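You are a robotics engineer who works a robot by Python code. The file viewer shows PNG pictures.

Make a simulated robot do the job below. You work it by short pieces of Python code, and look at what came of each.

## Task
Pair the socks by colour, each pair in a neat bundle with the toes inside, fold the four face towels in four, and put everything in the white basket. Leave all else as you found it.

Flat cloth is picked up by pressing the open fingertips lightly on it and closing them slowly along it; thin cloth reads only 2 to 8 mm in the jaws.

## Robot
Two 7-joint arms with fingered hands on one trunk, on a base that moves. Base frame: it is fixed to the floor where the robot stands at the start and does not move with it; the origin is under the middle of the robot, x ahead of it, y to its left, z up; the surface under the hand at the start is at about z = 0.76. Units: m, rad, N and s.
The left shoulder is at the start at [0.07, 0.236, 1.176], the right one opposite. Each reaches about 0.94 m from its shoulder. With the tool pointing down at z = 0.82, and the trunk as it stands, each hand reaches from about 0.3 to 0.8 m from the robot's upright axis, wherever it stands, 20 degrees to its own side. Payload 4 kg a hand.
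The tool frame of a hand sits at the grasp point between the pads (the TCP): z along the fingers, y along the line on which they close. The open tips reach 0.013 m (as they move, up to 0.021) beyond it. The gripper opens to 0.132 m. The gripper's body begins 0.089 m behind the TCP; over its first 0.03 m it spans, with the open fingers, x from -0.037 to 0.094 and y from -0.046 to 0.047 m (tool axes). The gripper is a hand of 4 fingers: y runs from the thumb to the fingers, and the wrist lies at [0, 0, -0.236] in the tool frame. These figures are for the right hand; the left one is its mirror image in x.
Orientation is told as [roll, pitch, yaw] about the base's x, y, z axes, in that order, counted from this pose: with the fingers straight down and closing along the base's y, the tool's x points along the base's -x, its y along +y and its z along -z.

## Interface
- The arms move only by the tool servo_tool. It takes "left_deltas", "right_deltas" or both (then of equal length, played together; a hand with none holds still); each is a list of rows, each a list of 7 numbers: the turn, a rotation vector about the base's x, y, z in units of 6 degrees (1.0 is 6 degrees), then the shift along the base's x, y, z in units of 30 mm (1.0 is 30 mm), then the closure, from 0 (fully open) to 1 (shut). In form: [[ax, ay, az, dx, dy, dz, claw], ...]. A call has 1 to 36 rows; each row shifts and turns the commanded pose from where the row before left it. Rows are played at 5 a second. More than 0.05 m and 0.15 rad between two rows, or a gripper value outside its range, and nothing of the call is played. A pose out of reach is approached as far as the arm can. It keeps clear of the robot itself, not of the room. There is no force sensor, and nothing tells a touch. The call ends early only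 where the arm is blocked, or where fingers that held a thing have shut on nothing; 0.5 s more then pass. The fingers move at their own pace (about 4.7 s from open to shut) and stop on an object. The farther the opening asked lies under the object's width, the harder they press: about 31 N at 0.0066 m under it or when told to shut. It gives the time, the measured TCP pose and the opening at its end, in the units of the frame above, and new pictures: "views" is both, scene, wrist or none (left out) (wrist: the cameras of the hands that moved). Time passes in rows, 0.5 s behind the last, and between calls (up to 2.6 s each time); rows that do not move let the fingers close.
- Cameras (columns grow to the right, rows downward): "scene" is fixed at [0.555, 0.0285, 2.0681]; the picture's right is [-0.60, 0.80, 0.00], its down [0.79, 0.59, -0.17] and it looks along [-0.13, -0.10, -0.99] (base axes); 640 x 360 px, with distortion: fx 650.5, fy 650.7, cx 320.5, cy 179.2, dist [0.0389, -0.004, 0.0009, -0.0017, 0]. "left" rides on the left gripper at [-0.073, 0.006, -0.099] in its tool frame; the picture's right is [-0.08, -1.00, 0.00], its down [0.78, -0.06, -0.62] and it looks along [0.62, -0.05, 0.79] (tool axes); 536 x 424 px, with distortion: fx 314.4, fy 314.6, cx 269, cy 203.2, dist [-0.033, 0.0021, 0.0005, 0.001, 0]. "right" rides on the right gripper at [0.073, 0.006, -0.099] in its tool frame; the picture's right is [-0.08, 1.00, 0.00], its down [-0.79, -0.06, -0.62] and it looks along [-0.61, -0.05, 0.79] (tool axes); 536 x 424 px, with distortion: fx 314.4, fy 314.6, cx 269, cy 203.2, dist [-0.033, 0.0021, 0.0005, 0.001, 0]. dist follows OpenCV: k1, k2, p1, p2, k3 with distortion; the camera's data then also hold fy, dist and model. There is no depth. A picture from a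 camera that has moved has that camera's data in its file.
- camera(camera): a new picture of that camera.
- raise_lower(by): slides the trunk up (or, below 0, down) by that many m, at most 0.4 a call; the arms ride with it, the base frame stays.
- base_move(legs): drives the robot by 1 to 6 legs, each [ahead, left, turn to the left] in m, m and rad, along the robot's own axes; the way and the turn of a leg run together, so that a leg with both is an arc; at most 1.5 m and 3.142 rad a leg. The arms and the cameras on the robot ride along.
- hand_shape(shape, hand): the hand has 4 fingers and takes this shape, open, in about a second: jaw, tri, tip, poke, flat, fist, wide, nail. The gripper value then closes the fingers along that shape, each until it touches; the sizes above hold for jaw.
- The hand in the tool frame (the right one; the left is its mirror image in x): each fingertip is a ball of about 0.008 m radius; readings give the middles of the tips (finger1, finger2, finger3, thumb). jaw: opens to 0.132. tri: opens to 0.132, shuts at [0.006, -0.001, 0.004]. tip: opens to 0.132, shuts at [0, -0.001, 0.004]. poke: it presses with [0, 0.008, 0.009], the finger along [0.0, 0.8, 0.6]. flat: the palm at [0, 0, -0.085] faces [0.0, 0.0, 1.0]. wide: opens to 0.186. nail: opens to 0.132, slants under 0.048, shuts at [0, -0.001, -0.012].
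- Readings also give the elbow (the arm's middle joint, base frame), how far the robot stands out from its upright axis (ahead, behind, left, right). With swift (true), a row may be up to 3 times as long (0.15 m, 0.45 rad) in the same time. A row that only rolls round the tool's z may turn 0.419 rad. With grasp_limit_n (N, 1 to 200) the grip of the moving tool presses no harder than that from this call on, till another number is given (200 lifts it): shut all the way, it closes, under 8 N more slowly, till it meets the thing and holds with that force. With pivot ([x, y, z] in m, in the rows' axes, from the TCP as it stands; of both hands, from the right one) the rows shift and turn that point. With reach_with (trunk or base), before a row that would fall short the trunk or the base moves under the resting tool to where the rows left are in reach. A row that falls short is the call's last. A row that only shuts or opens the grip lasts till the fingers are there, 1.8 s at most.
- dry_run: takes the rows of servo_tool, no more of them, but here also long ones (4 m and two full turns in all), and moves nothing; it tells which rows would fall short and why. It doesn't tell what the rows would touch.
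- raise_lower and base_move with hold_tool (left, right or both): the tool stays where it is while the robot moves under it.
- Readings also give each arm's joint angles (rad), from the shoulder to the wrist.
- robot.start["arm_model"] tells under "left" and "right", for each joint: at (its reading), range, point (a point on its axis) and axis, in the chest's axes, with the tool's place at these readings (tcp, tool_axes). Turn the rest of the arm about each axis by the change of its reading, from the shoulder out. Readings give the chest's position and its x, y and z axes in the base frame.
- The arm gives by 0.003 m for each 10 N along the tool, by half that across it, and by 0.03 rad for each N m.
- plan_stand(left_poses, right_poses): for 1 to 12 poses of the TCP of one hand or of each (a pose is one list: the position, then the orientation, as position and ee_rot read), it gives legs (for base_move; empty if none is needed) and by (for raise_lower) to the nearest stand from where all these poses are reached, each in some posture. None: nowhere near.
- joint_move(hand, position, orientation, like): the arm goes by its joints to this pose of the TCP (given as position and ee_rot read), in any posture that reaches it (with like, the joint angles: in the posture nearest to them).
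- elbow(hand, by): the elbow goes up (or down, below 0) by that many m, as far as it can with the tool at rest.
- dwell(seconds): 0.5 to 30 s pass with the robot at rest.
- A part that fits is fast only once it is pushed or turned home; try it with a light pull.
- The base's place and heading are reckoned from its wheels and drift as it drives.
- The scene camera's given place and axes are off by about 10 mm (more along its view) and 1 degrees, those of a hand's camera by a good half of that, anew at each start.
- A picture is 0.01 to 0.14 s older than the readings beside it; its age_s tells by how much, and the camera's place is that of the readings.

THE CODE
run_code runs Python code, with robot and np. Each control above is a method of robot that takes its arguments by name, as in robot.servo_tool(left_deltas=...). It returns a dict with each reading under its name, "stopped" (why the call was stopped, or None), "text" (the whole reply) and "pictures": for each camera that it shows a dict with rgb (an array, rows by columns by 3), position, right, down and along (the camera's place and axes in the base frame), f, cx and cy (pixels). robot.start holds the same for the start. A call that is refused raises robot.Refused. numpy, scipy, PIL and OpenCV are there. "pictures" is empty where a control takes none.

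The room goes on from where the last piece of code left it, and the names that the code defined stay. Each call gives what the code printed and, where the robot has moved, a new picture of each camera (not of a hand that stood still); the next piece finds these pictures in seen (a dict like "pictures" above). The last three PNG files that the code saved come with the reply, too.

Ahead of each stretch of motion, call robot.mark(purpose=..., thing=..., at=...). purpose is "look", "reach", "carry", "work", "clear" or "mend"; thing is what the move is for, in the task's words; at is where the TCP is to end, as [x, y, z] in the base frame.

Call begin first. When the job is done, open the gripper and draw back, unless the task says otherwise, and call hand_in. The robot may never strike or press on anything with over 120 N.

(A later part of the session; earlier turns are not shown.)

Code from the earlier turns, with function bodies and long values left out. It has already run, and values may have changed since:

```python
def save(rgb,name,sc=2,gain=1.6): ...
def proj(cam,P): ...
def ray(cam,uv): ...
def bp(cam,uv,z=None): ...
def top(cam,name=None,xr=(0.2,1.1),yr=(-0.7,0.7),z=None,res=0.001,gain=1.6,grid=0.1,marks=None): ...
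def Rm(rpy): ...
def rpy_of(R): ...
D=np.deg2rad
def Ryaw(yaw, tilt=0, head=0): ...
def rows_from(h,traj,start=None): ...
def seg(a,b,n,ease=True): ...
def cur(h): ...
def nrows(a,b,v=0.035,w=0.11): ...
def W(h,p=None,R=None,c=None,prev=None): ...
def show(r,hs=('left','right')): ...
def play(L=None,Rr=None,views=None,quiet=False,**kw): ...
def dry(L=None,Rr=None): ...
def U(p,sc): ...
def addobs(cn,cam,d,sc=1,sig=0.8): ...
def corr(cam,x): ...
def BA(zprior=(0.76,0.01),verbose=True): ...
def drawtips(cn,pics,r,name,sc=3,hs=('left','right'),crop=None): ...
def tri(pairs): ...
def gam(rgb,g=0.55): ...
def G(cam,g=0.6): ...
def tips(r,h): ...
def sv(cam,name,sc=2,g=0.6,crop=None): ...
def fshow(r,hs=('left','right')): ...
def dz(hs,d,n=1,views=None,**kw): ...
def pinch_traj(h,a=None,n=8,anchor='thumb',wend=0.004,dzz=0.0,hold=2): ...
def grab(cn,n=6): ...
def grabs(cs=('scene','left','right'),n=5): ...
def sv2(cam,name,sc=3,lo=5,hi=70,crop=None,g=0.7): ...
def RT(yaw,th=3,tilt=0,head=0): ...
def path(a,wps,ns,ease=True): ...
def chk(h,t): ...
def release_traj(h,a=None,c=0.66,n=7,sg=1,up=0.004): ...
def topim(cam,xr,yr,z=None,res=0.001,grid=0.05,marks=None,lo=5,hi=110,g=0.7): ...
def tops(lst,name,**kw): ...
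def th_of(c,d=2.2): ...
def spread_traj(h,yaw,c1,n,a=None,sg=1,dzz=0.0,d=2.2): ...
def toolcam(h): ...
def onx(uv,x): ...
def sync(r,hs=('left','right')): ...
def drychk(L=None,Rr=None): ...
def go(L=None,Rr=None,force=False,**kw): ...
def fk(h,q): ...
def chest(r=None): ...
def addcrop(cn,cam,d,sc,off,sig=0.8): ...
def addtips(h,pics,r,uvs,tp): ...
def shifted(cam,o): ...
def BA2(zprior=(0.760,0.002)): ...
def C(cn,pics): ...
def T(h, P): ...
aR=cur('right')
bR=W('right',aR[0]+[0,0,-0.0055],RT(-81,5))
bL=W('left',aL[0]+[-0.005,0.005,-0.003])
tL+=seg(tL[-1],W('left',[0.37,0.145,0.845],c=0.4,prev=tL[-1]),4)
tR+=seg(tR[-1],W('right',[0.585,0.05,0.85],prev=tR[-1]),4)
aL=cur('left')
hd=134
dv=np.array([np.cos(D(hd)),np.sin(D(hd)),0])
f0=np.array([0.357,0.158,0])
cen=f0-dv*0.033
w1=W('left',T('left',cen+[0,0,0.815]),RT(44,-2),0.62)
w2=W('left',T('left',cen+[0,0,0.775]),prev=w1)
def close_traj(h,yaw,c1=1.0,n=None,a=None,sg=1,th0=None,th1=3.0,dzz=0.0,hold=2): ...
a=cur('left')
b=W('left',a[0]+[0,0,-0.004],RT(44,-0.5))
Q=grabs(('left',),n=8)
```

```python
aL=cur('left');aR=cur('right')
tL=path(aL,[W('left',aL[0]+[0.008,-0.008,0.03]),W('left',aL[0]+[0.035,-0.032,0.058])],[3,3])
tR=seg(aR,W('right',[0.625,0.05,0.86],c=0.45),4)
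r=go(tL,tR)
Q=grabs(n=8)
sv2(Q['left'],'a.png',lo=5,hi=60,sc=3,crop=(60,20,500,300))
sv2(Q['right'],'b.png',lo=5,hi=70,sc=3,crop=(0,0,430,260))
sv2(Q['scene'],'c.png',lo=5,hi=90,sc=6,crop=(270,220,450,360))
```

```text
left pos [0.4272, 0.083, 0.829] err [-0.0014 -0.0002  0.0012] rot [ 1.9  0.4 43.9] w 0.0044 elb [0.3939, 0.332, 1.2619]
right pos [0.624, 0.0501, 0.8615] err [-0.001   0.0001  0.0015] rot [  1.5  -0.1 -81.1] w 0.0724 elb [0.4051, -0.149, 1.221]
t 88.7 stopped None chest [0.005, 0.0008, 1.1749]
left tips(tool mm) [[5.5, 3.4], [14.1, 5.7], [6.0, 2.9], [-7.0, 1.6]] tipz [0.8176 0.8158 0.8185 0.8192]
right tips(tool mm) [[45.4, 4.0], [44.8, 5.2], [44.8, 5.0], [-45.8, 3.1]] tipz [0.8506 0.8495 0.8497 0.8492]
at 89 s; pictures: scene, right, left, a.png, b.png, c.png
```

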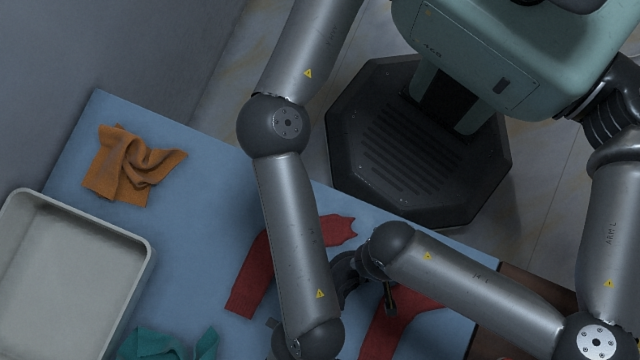

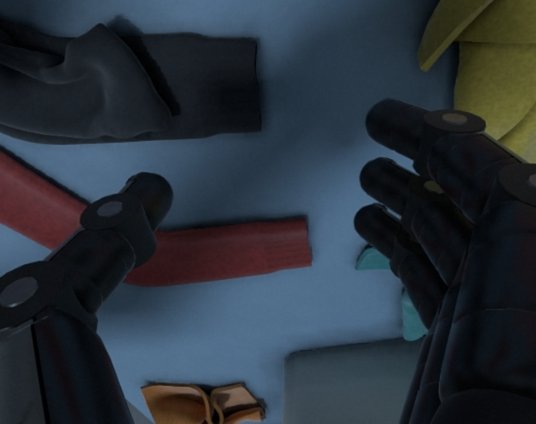

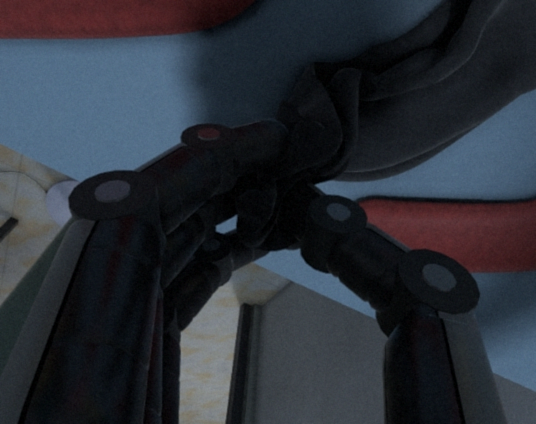

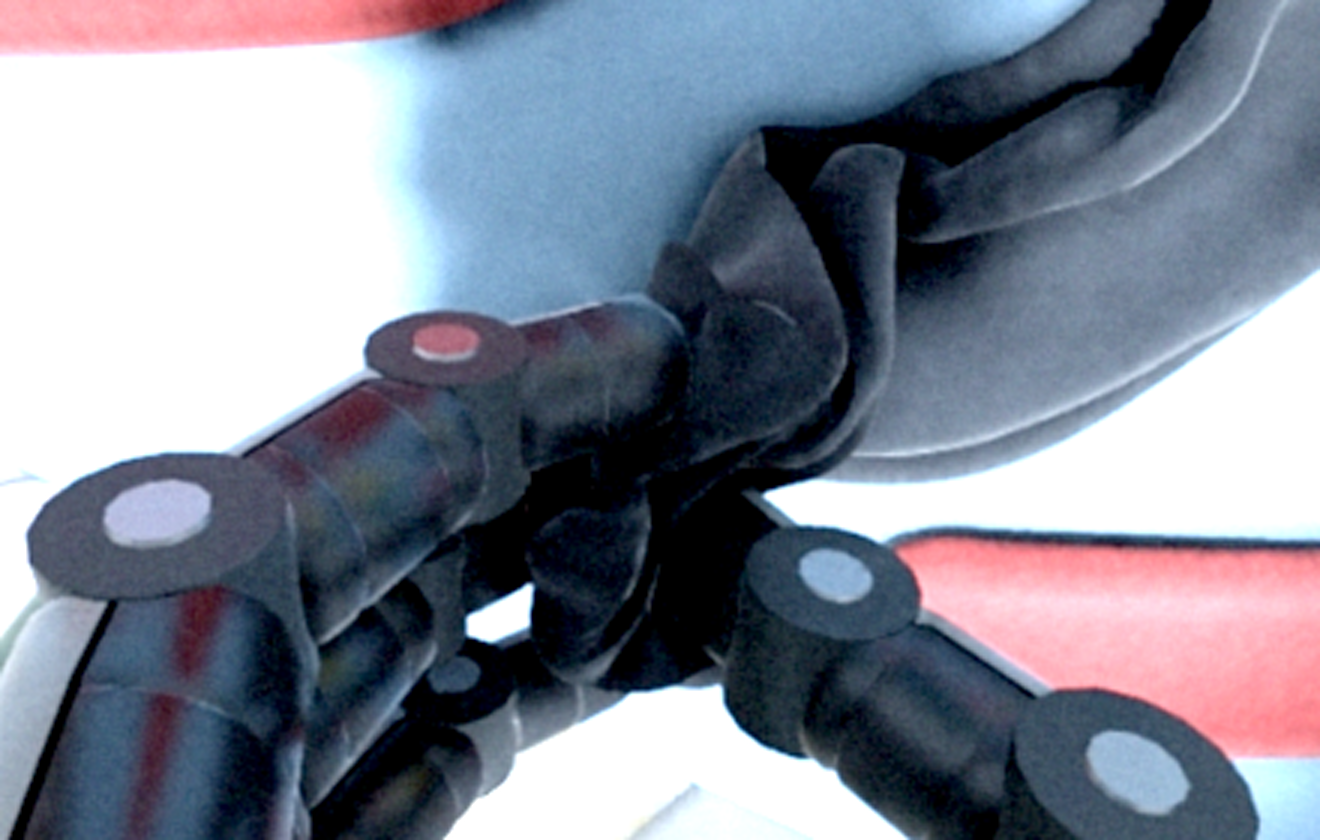

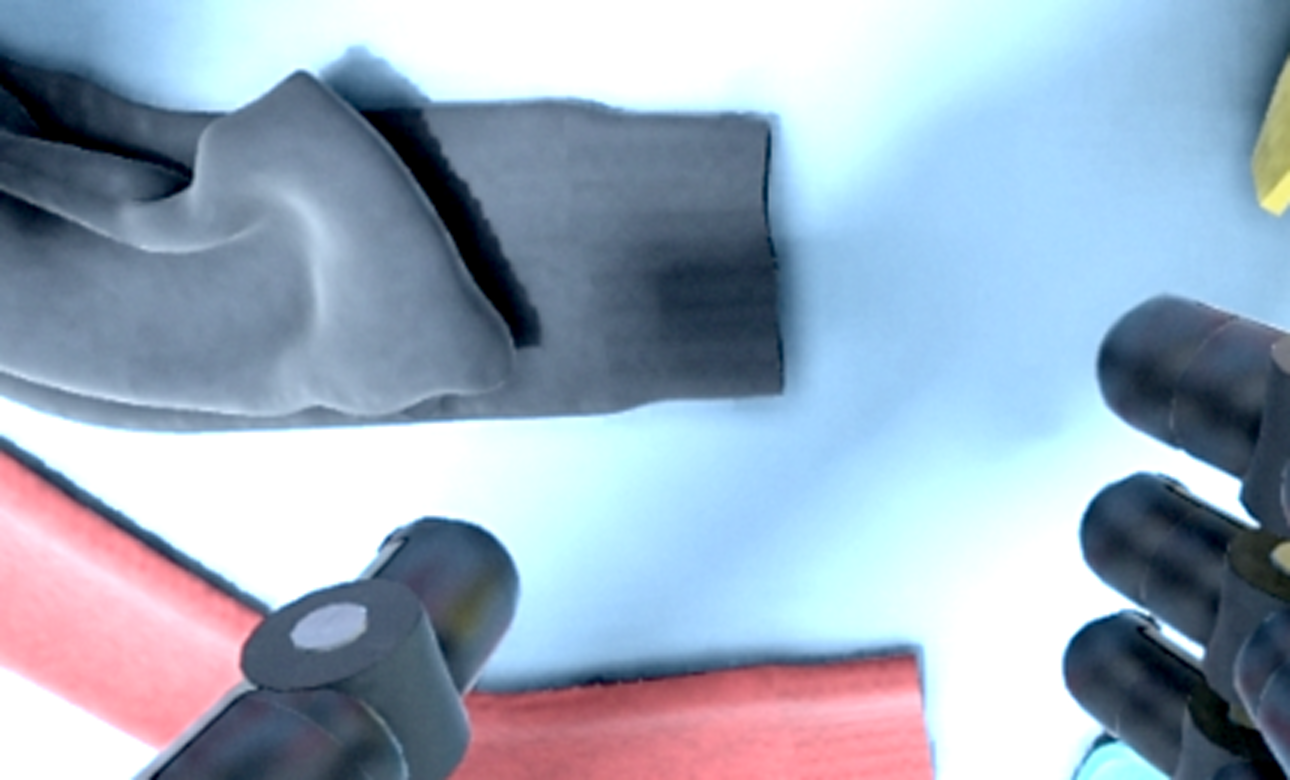

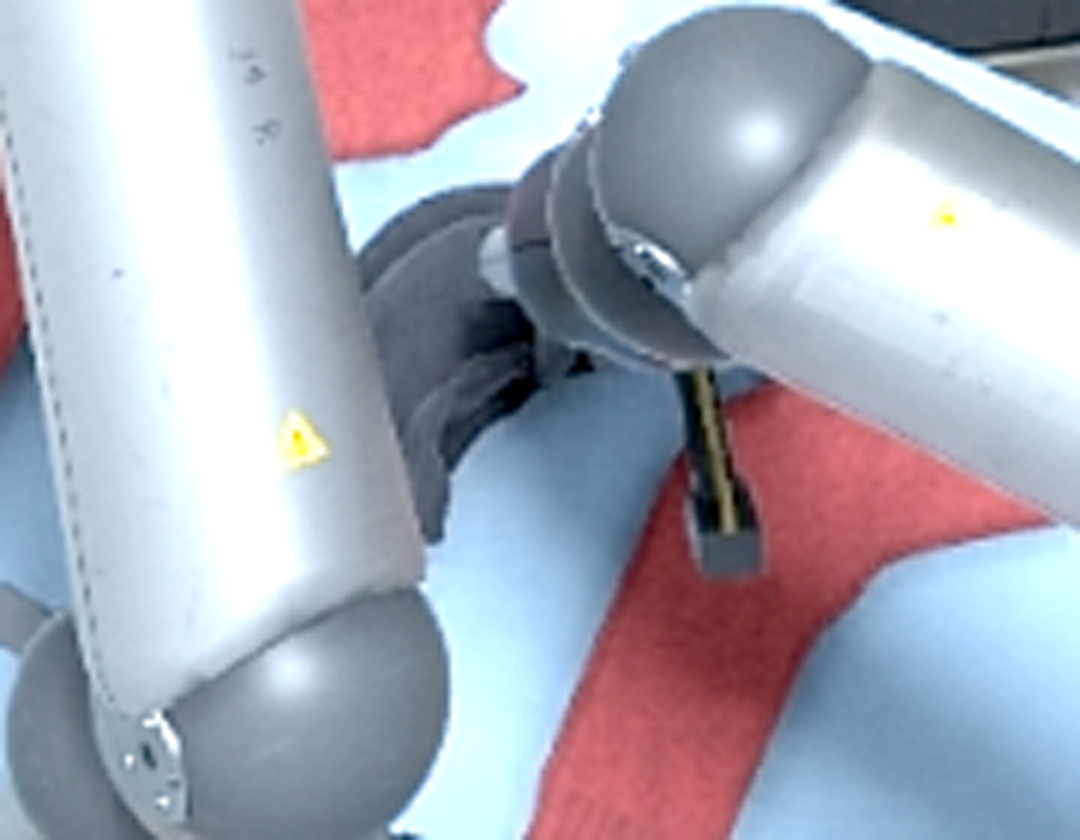

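```python
aL=cur('left')
tL=path(aL,[W('left',T('left',[0.465,0.058,0.818]),RT(50,8)),W('left',T('left',[0.483,0.047,0.793]),RT(56,12))],[3,3])
r=go(tL)
Q=grabs(n=8)
sv2(Q['left'],'a.png',lo=5,hi=60,sc=3,crop=(60,20,500,300))
sv2(Q['right'],'b.png',lo=5,hi=70,sc=3,crop=(0,0,430,260))
sv2(Q['scene'],'c.png',lo=5,hi=90,sc=6,crop=(270,220,450,360))
```

```text
DRY: left hand would fall short: row 4 (row 4: the arm would meet the other arm; short by 0.012 m and 0.035 rad; the last pose is in reach with the trunk moved by 0.05 m; with reach_with the robot looks for a place from which the rows are in reach)
left fingertips at the last pose, as now bent (base frame): [[0.488, 0.066, 0.792], [0.468, 0.052, 0.791], [0.462, 0.029, 0.792], [0.485, 0.04, 0.79]]
Traceback (most recent call last):
  File "code49", line 3, in <module>
    r=go(tL)
  File "code31", line 22, in go
    if not drychk(L,Rr) and not force: raise Exception('not in reach; nothing moved')
                                       ^^^^^^^^^^^^^^^^^^^^^^^^^^^^^^^^^^^^^^^^^^^^^^
Exception: not in reach; nothing moved
at 89 s; pictures: scene
```

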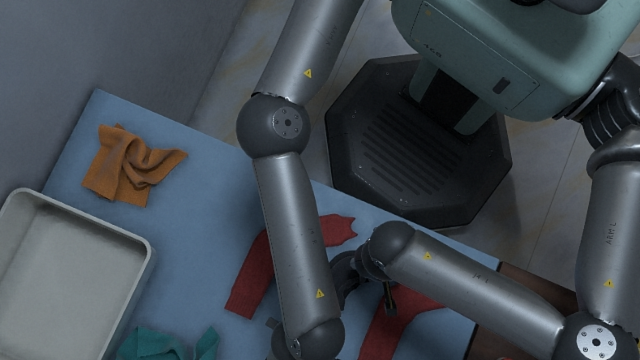

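```python
aR=cur('right')
tR=seg(aR,W('right',[0.635,-0.03,0.87]),4)
tL=[aL]+path(aL,[W('left',T('left',[0.465,0.058,0.818]),RT(50,6)),W('left',T('left',[0.483,0.047,0.793]),RT(56,8))],[3,3])
r=go(tL,tR)
Q=grabs(n=8)
sv2(Q['left'],'a.png',lo=5,hi=60,sc=3,crop=(60,20,500,300))
sv2(Q['scene'],'c.png',lo=5,hi=90,sc=6,crop=(270,220,450,360))
```

```text
left pos [0.4797, 0.0432, 0.7938] err [-0.0013 -0.0009  0.001 ] rot [ 7.7  0.4 56. ] w 0.0041 elb [0.414, 0.262, 1.228]
right pos [0.6348, -0.0291, 0.872] err [-0.0002  0.0009  0.002 ] rot [  1.5   0.  -81.1] w 0.0724 elb [0.412, -0.221, 1.2429]
t 91.2 stopped None chest [0.005, 0.0001, 1.1761]
left tips(tool mm) [[5.5, 3.4], [14.1, 5.7], [6.0, 2.9], [-7.0, 1.6]] tipz [0.783  0.782  0.7839 0.7833]
right tips(tool mm) [[45.4, 4.0], [44.8, 5.2], [44.8, 5.0], [-45.8, 3.1]] tipz [0.8612 0.86   0.8602 0.8597]
at 91 s; pictures: scene, right, left, a.png, c.png
```

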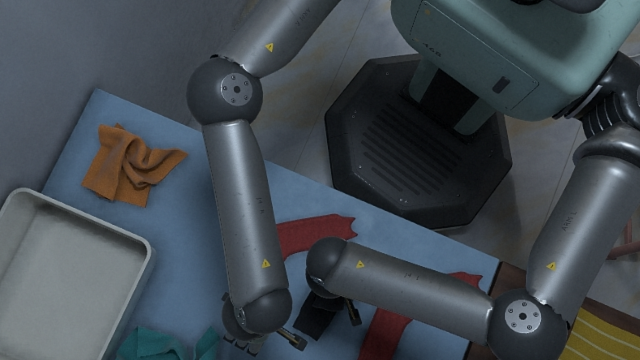

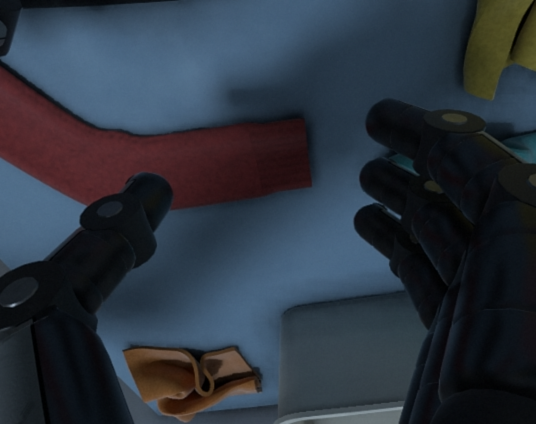

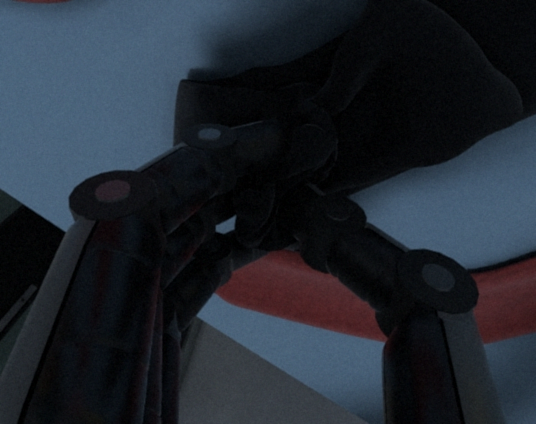

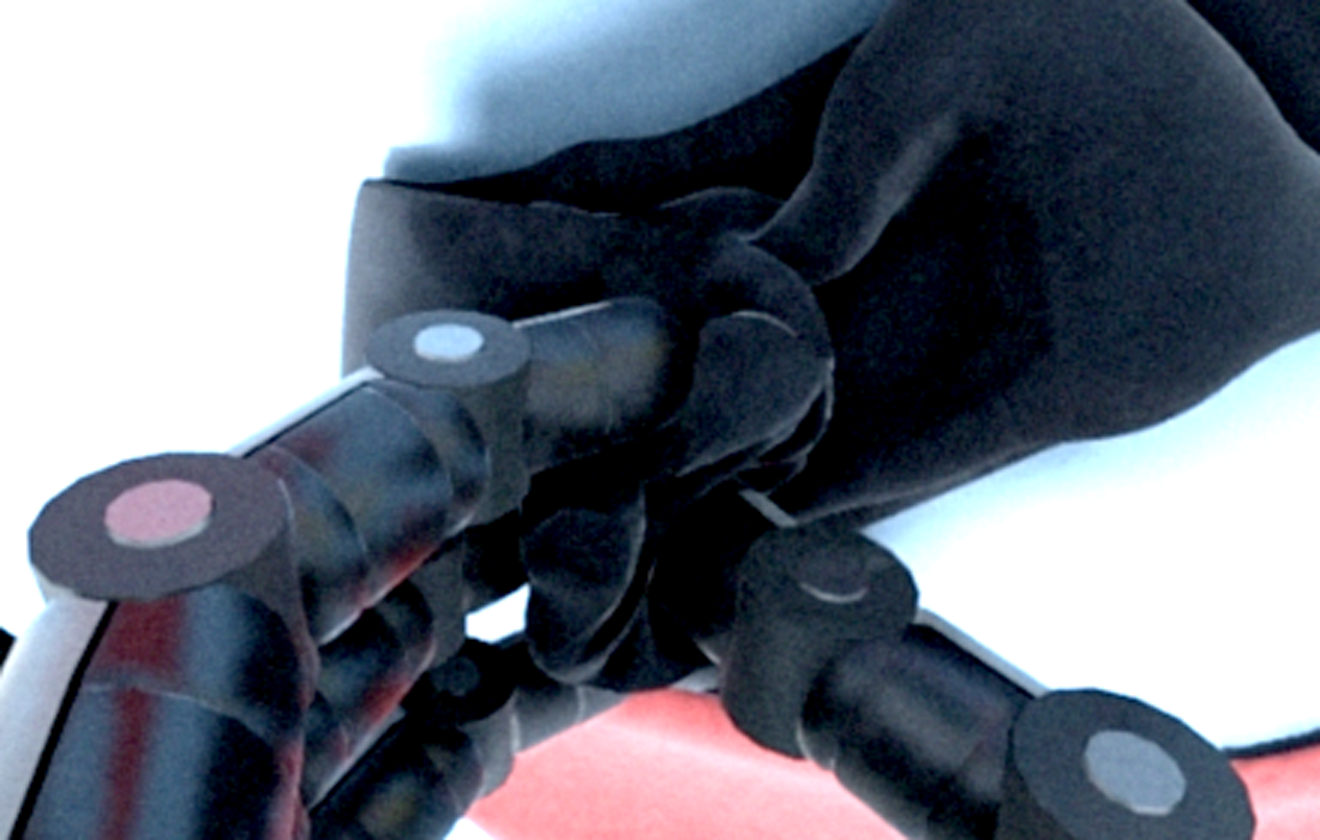

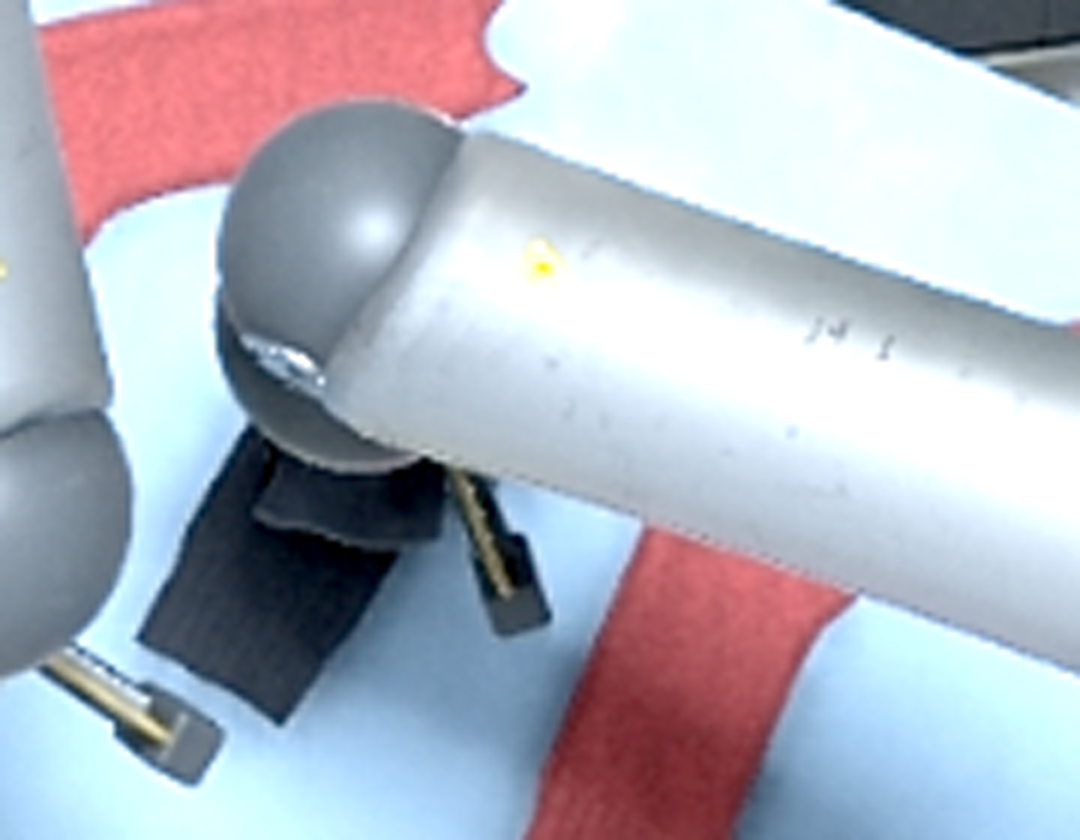

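```python
aL=cur('left');aR=cur('right')
b=W('left',aL[0]+[0,0,-0.011],RT(56,4))
c=W('left',b[0]+[0,0,0.006],c=0.76,prev=b)
d=W('left',[0.47,0.06,0.84],RT(62,0),0.65)
e=W('left',[0.43,0.17,0.875],RT(120,0),0.2)
robot.mark(purpose='clear',thing='toes of the black socks',at=e[0].tolist())
tL=seg(aL,b,2)+seg(b,c,5,ease=False)+path(c,[d,e],[3,8])
tR=[aR]*11+seg(aR,W('right',[0.60,0.055,0.85],c=0.6),6)
r=go(tL,tR)
Q=grabs(n=8)
sv2(Q['left'],'a.png',lo=5,hi=70,sc=3,crop=(60,80,460,380))
sv2(Q['right'],'b.png',lo=5,hi=70,sc=3,crop=(0,0,430,260))
tops((('scene',Q),('right',Q),('left',Q)),'c.png',xr=(0.33,0.68),yr=(-0.06,0.2),res=0.0005,z=0.767)
```

```text
left pos [0.4289, 0.1701, 0.876] err [-0.0011  0.0001  0.001 ] rot [1.000e-01 4.000e-01 1.199e+02] w 0.1023 elb [0.3431, 0.4301, 1.2751]
right pos [0.5994, 0.0554, 0.8521] err [-0.0006  0.0004  0.0021] rot [  1.5  -0.1 -81.1] w 0.053 elb [0.408, -0.1649, 1.2252]
t 96.0 stopped None chest [0.0046, 0.0012, 1.1764]
left tips(tool mm) [[61.0, 4.7], [61.1, 5.0], [60.8, 5.1], [-61.6, 2.8]] tipz [0.8633 0.8631 0.8632 0.8651]
right tips(tool mm) [[33.7, 4.8], [33.8, 5.2], [33.4, 4.3], [-35.3, 2.4]] tipz [0.8401 0.8398 0.8407 0.8408]
at 96 s; pictures: scene, right, left, a.png, b.png, c.png
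```

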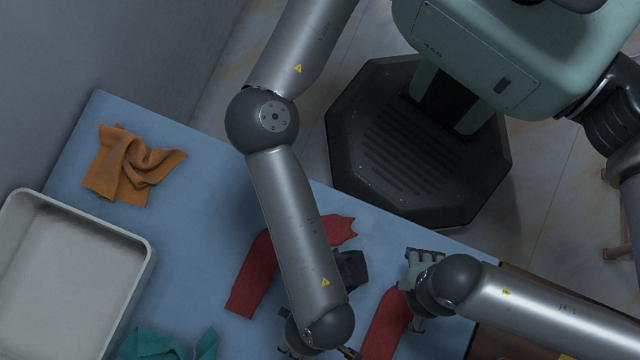

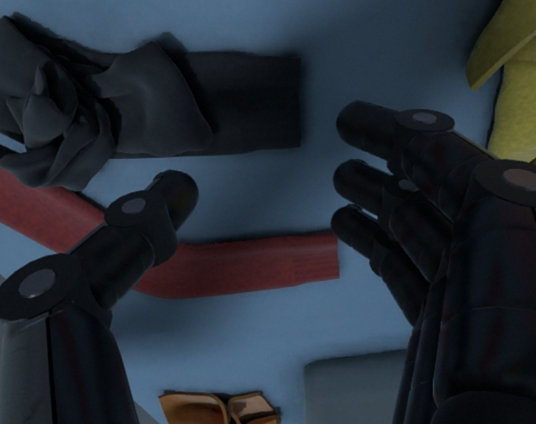

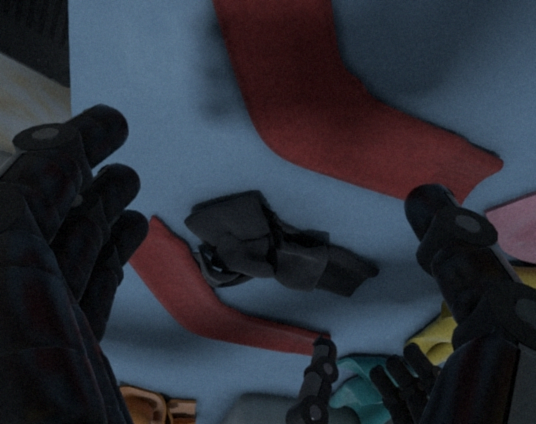

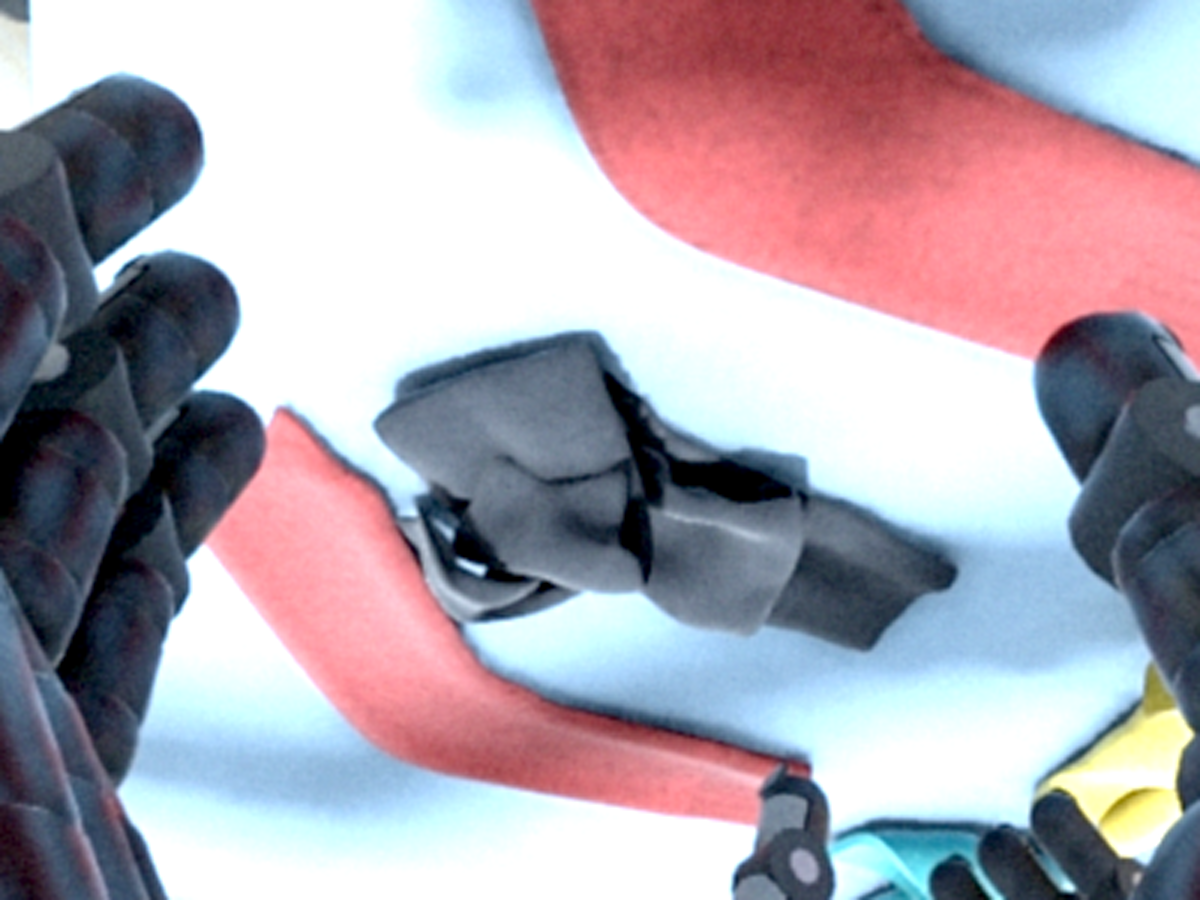

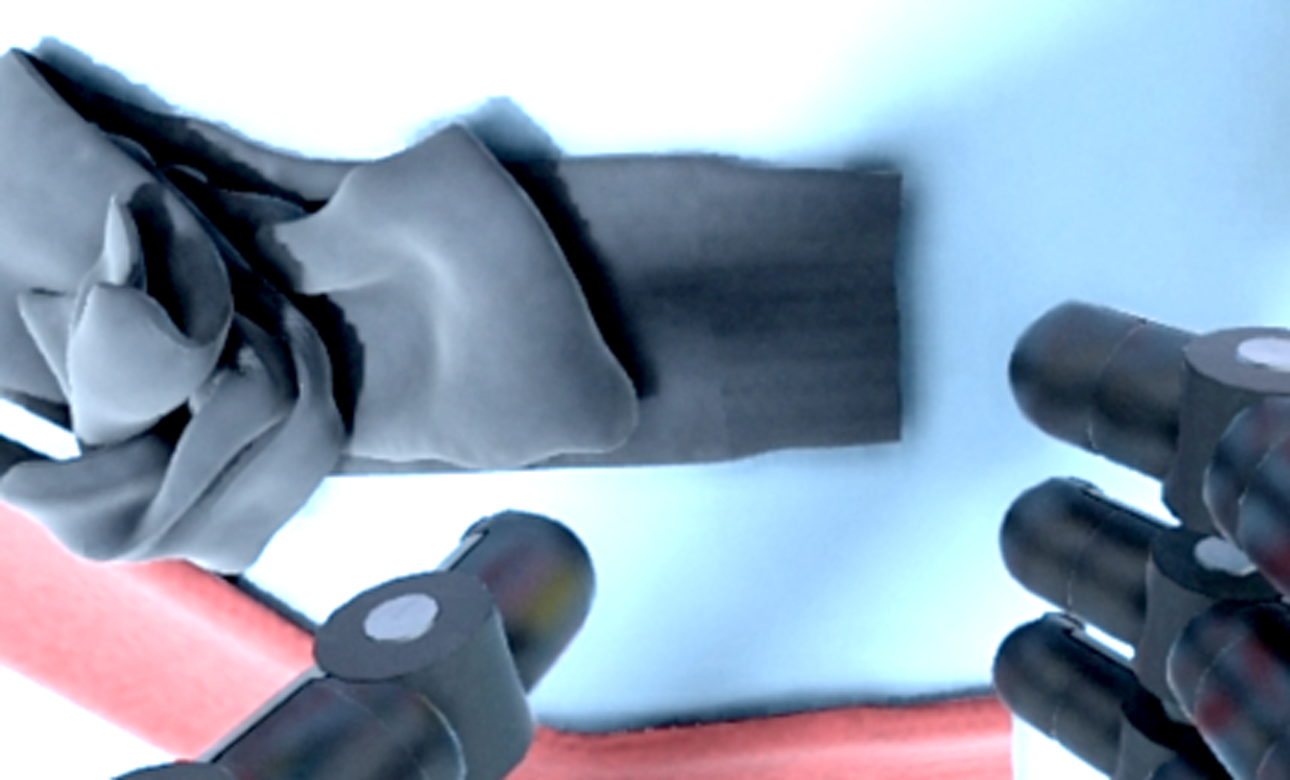

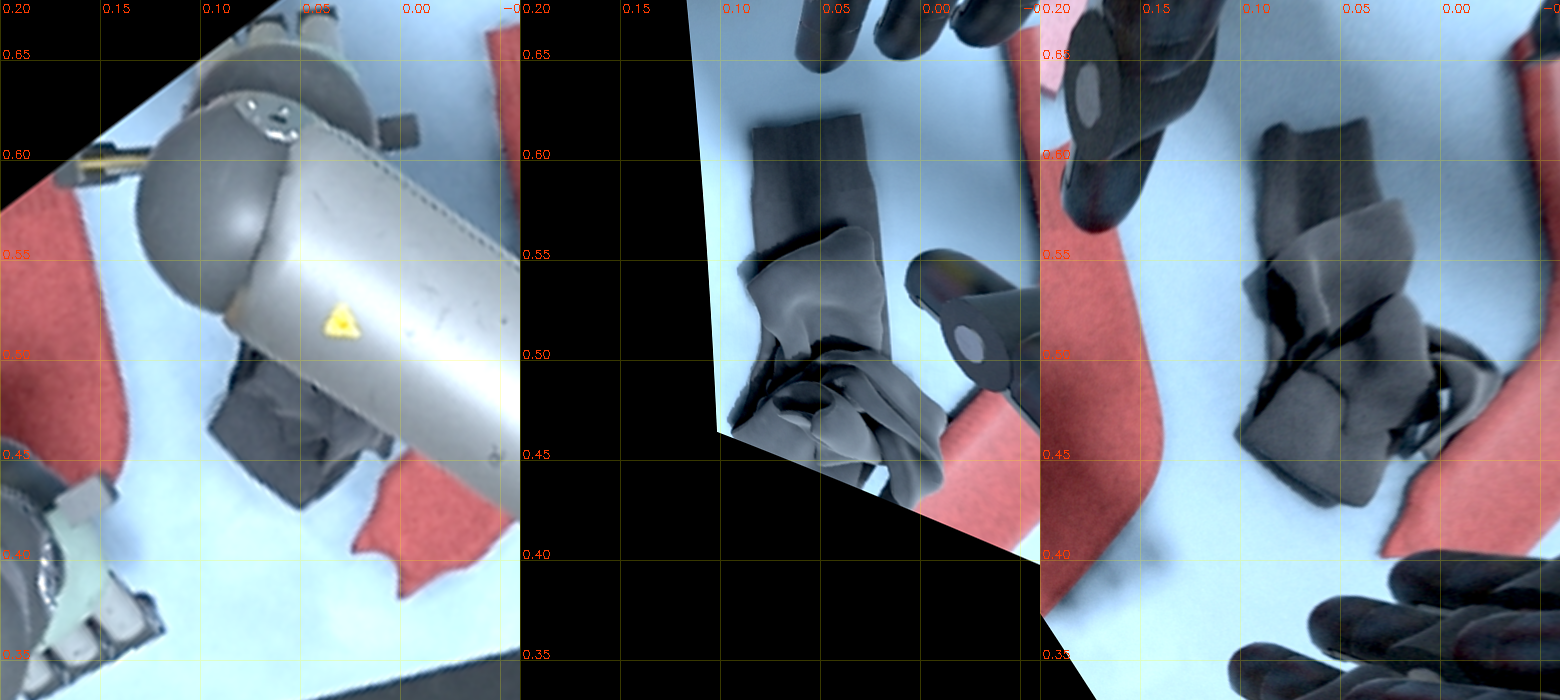

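```python
cl=C('left',Q); cr=C('right',Q)
print(tri([(cl,(60+400/3,80+520/3)),(cr,(2,165))]), tri([(cl,(60+470/3,80+620/3)),(cr,(80,190))]), tri([(cl,(60+600/3,80+335/3)),(cr,(5,16))]), tri([(cl,(60+750/3,80+632/3)),(cr,(210,140))]))
aL=cur('left');aR=cur('right')
w1=W('left',T('left',[0.462,0.045,0.835]),RT(158,0),0.2); w2=W('left',T('left',[0.468,0.038,0.783]),prev=w1)
tL=path(aL,[w1,w2],[6,4]); tR=seg(aR,W('right',[0.615,0.058,0.84],RT(-84,2)),3)
robot.mark(purpose='work',thing='toes of the black socks',at=w2[0].tolist())
r=go(tL,tR)
Q=grabs(('left',),n=8)
sv2(Q['left'],'a.png',lo=5,hi=70,sc=3,crop=(60,20,500,380))
```

```text
[0.44576083 0.02066937 0.784999  ] [ 4.84153783e-01 -3.37677455e-04  7.86498431e-01] [0.4647124  0.09720702 0.76430439] [0.56699636 0.03710888 0.78045254]
left pos [0.4651, 0.0348, 0.784] err [-0.0009 -0.0003  0.0012] rot [ -0.4   0.2 157.6] w 0.1047 elb [0.4049, 0.255, 1.269]
right pos [0.6141, 0.0582, 0.8423] err [-0.0009  0.0002  0.0023] rot [  2.2   0.3 -84.1] w 0.053 elb [0.4071, -0.153, 1.214]
t 99.4 stopped None chest [0.0049, 0.0005, 1.1746]
left tips(tool mm) [[61.0, 4.7], [61.1, 5.0], [60.8, 5.1], [-61.6, 2.8]] tipz [0.7708 0.7706 0.7706 0.7736]
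right tips(tool mm) [[33.7, 4.8], [33.8, 5.2], [33.4, 4.3], [-35.3, 2.4]] tipz [0.8309 0.8304 0.8312 0.8306]
at 99 s; pictures: scene, right, left, a.png
```

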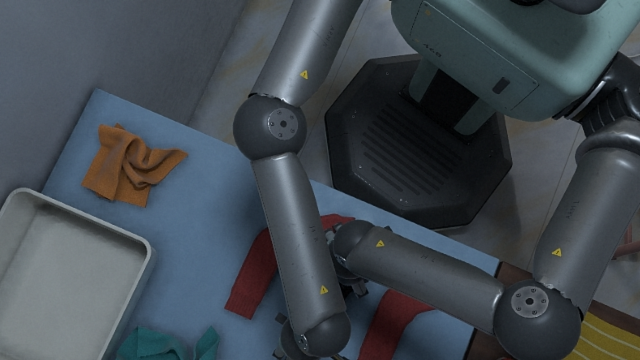

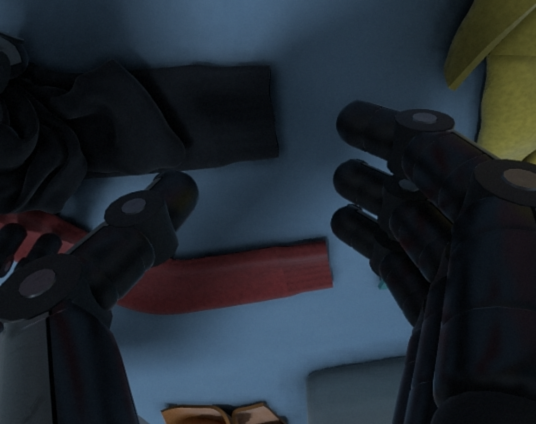

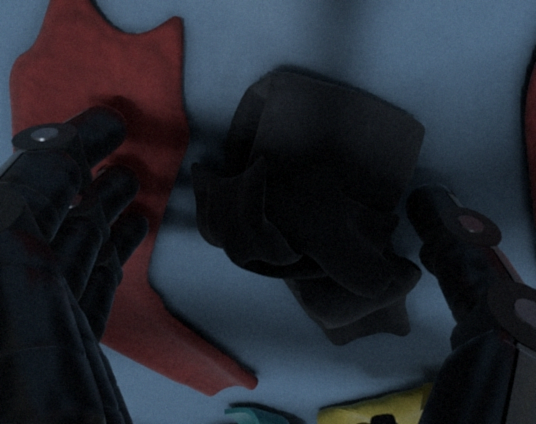

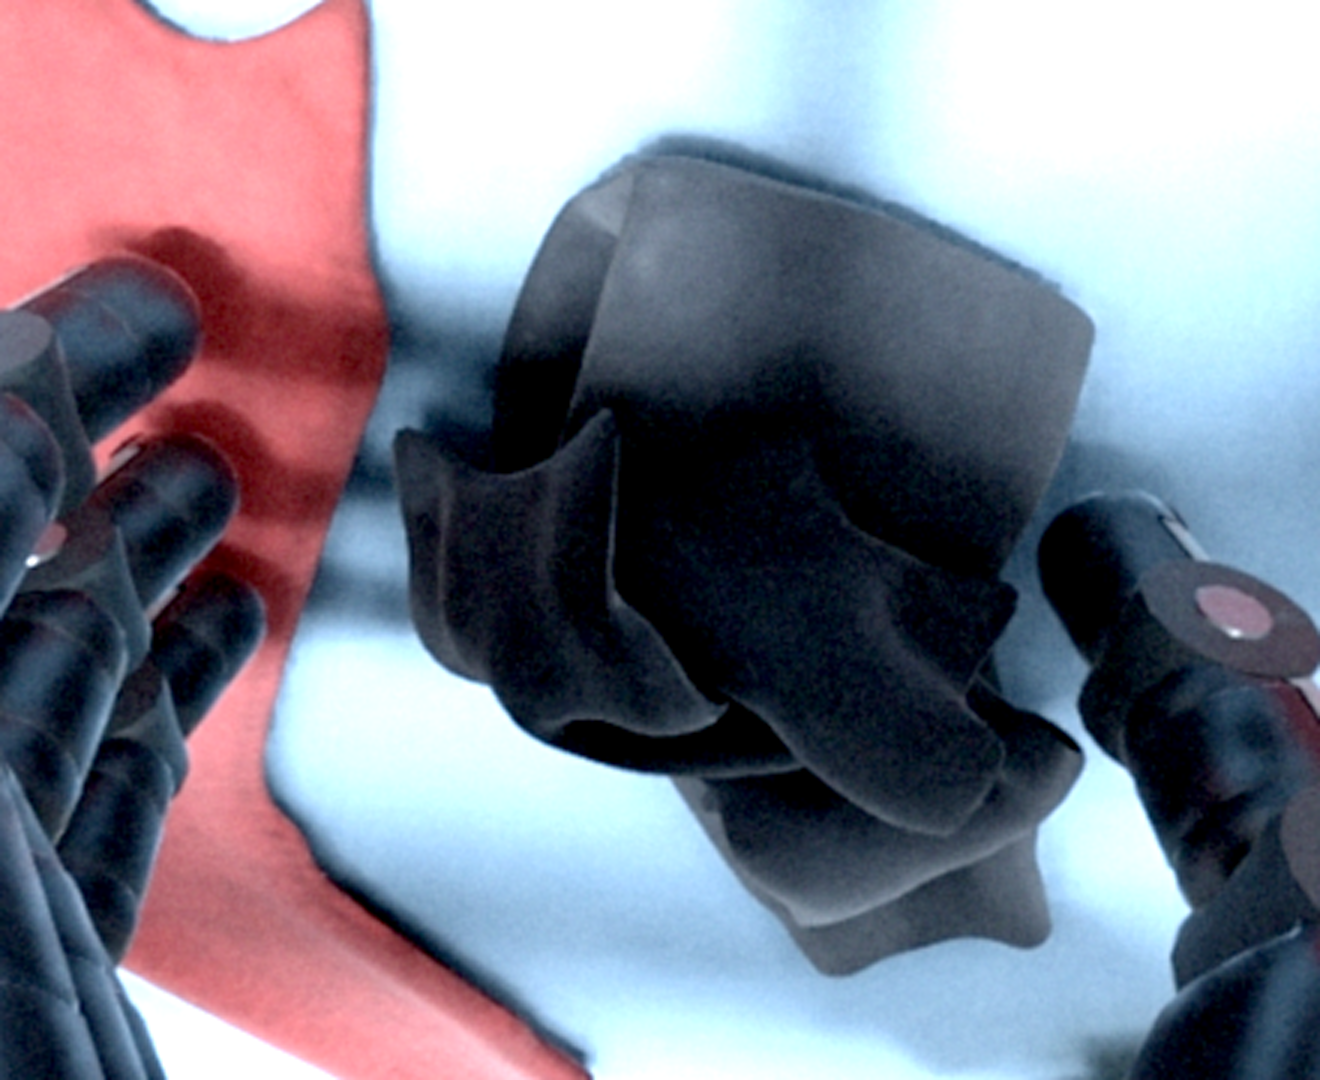

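```python
a=cur('left')
t=close_traj('left',158,c1=0.72,sg=0.8,th1=4,dzz=0.003,hold=1)
r=go(L=t)
Q=grabs(('left',),n=8)
sv2(Q['left'],'a.png',lo=5,hi=70,sc=3,crop=(60,20,500,380))
```

```text
left pos [0.4758, 0.0608, 0.7871] err [-0.0005  0.0003  0.0013] rot [  4.    0.  158.2] w 0.032 elb [0.401, 0.3021, 1.2629]
t 102.7 stopped None chest [0.0049, 0.0007, 1.1748]
left tips(tool mm) [[22.7, 4.0], [22.4, 3.4], [20.7, 4.0], [-19.9, 1.5]] tipz [0.7767 0.7773 0.7766 0.7762]
at 103 s; pictures: scene, left, a.png
```

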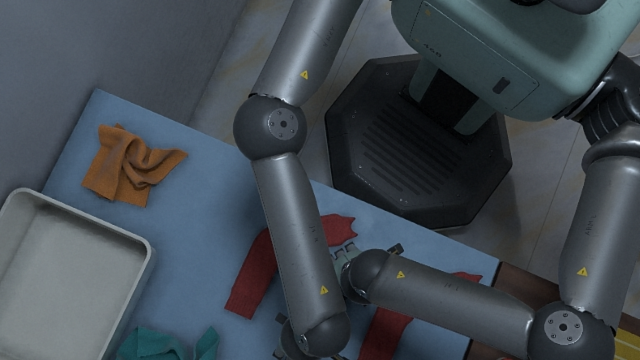

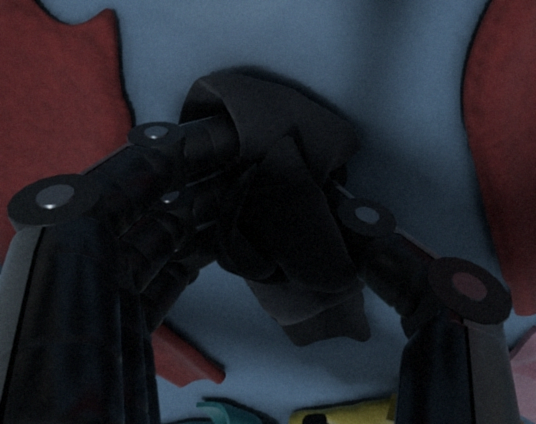

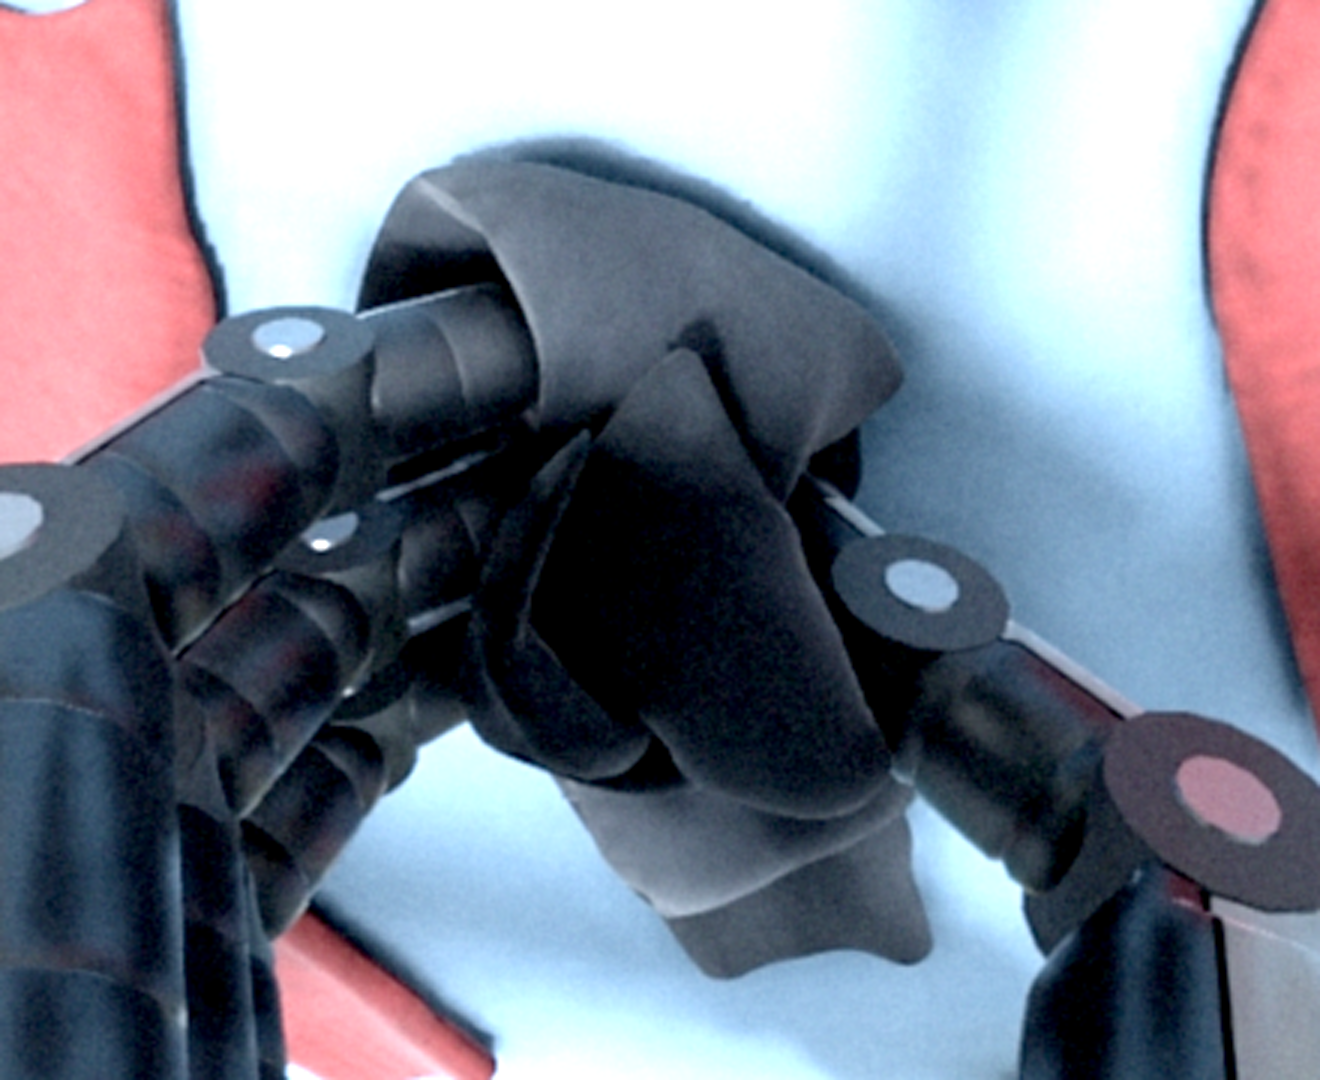

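```python
aL=cur('left');aR=cur('right')
t=spread_traj('left',158,0.35,8,sg=0.4)
tL=t+path(t[-1],[W('left',[0.465,0.055,0.845],prev=t[-1]),W('left',[0.42,0.18,0.875],RT(125,0),0.2)],[3,6])
w1=W('right',T('right',[0.596,0.055,0.80]),RT(-85,th_of(0.79)),0.79); w2=W('right',T('right',[0.596,0.055,0.7695]),prev=w1)
tR=[aR]*11+path(aR,[w1,w2],[5,4])
robot.mark(purpose='reach',thing='cuffs of the black socks',at=w2[0].tolist())
r=go(tL,tR)
Q=grabs(n=8)
sv2(Q['left'],'a.png',lo=5,hi=70,sc=3,crop=(60,80,460,400))
sv2(Q['right'],'b.png',lo=5,hi=70,sc=3,crop=(0,20,430,300))
```

```text
left pos [0.4188, 0.1809, 0.876] err [-0.0012  0.0009  0.001 ] rot [-1.00e-01  3.00e-01  1.25e+02] w 0.1047 elb [0.3298, 0.4251, 1.3099]
right pos [0.5976, 0.0583, 0.7753] err [-0.0011  0.0008  0.0054] rot [  2.9   0.1 -85. ] w 0.0286 elb [0.4101, -0.1589, 1.177]
t 107.4 stopped None chest [0.0036, 0.0014, 1.1749]
left tips(tool mm) [[61.4, 6.2], [61.1, 6.8], [60.8, 6.6], [-62.2, 3.9]] tipz [0.8616 0.8611 0.8614 0.8642]
right tips(tool mm) [[21.2, 5.3], [22.0, 4.6], [21.2, 5.1], [-23.5, 2.6]] tipz [0.7631 0.7638 0.7632 0.7635]
at 107 s; pictures: scene, right, left, a.png, b.png
```

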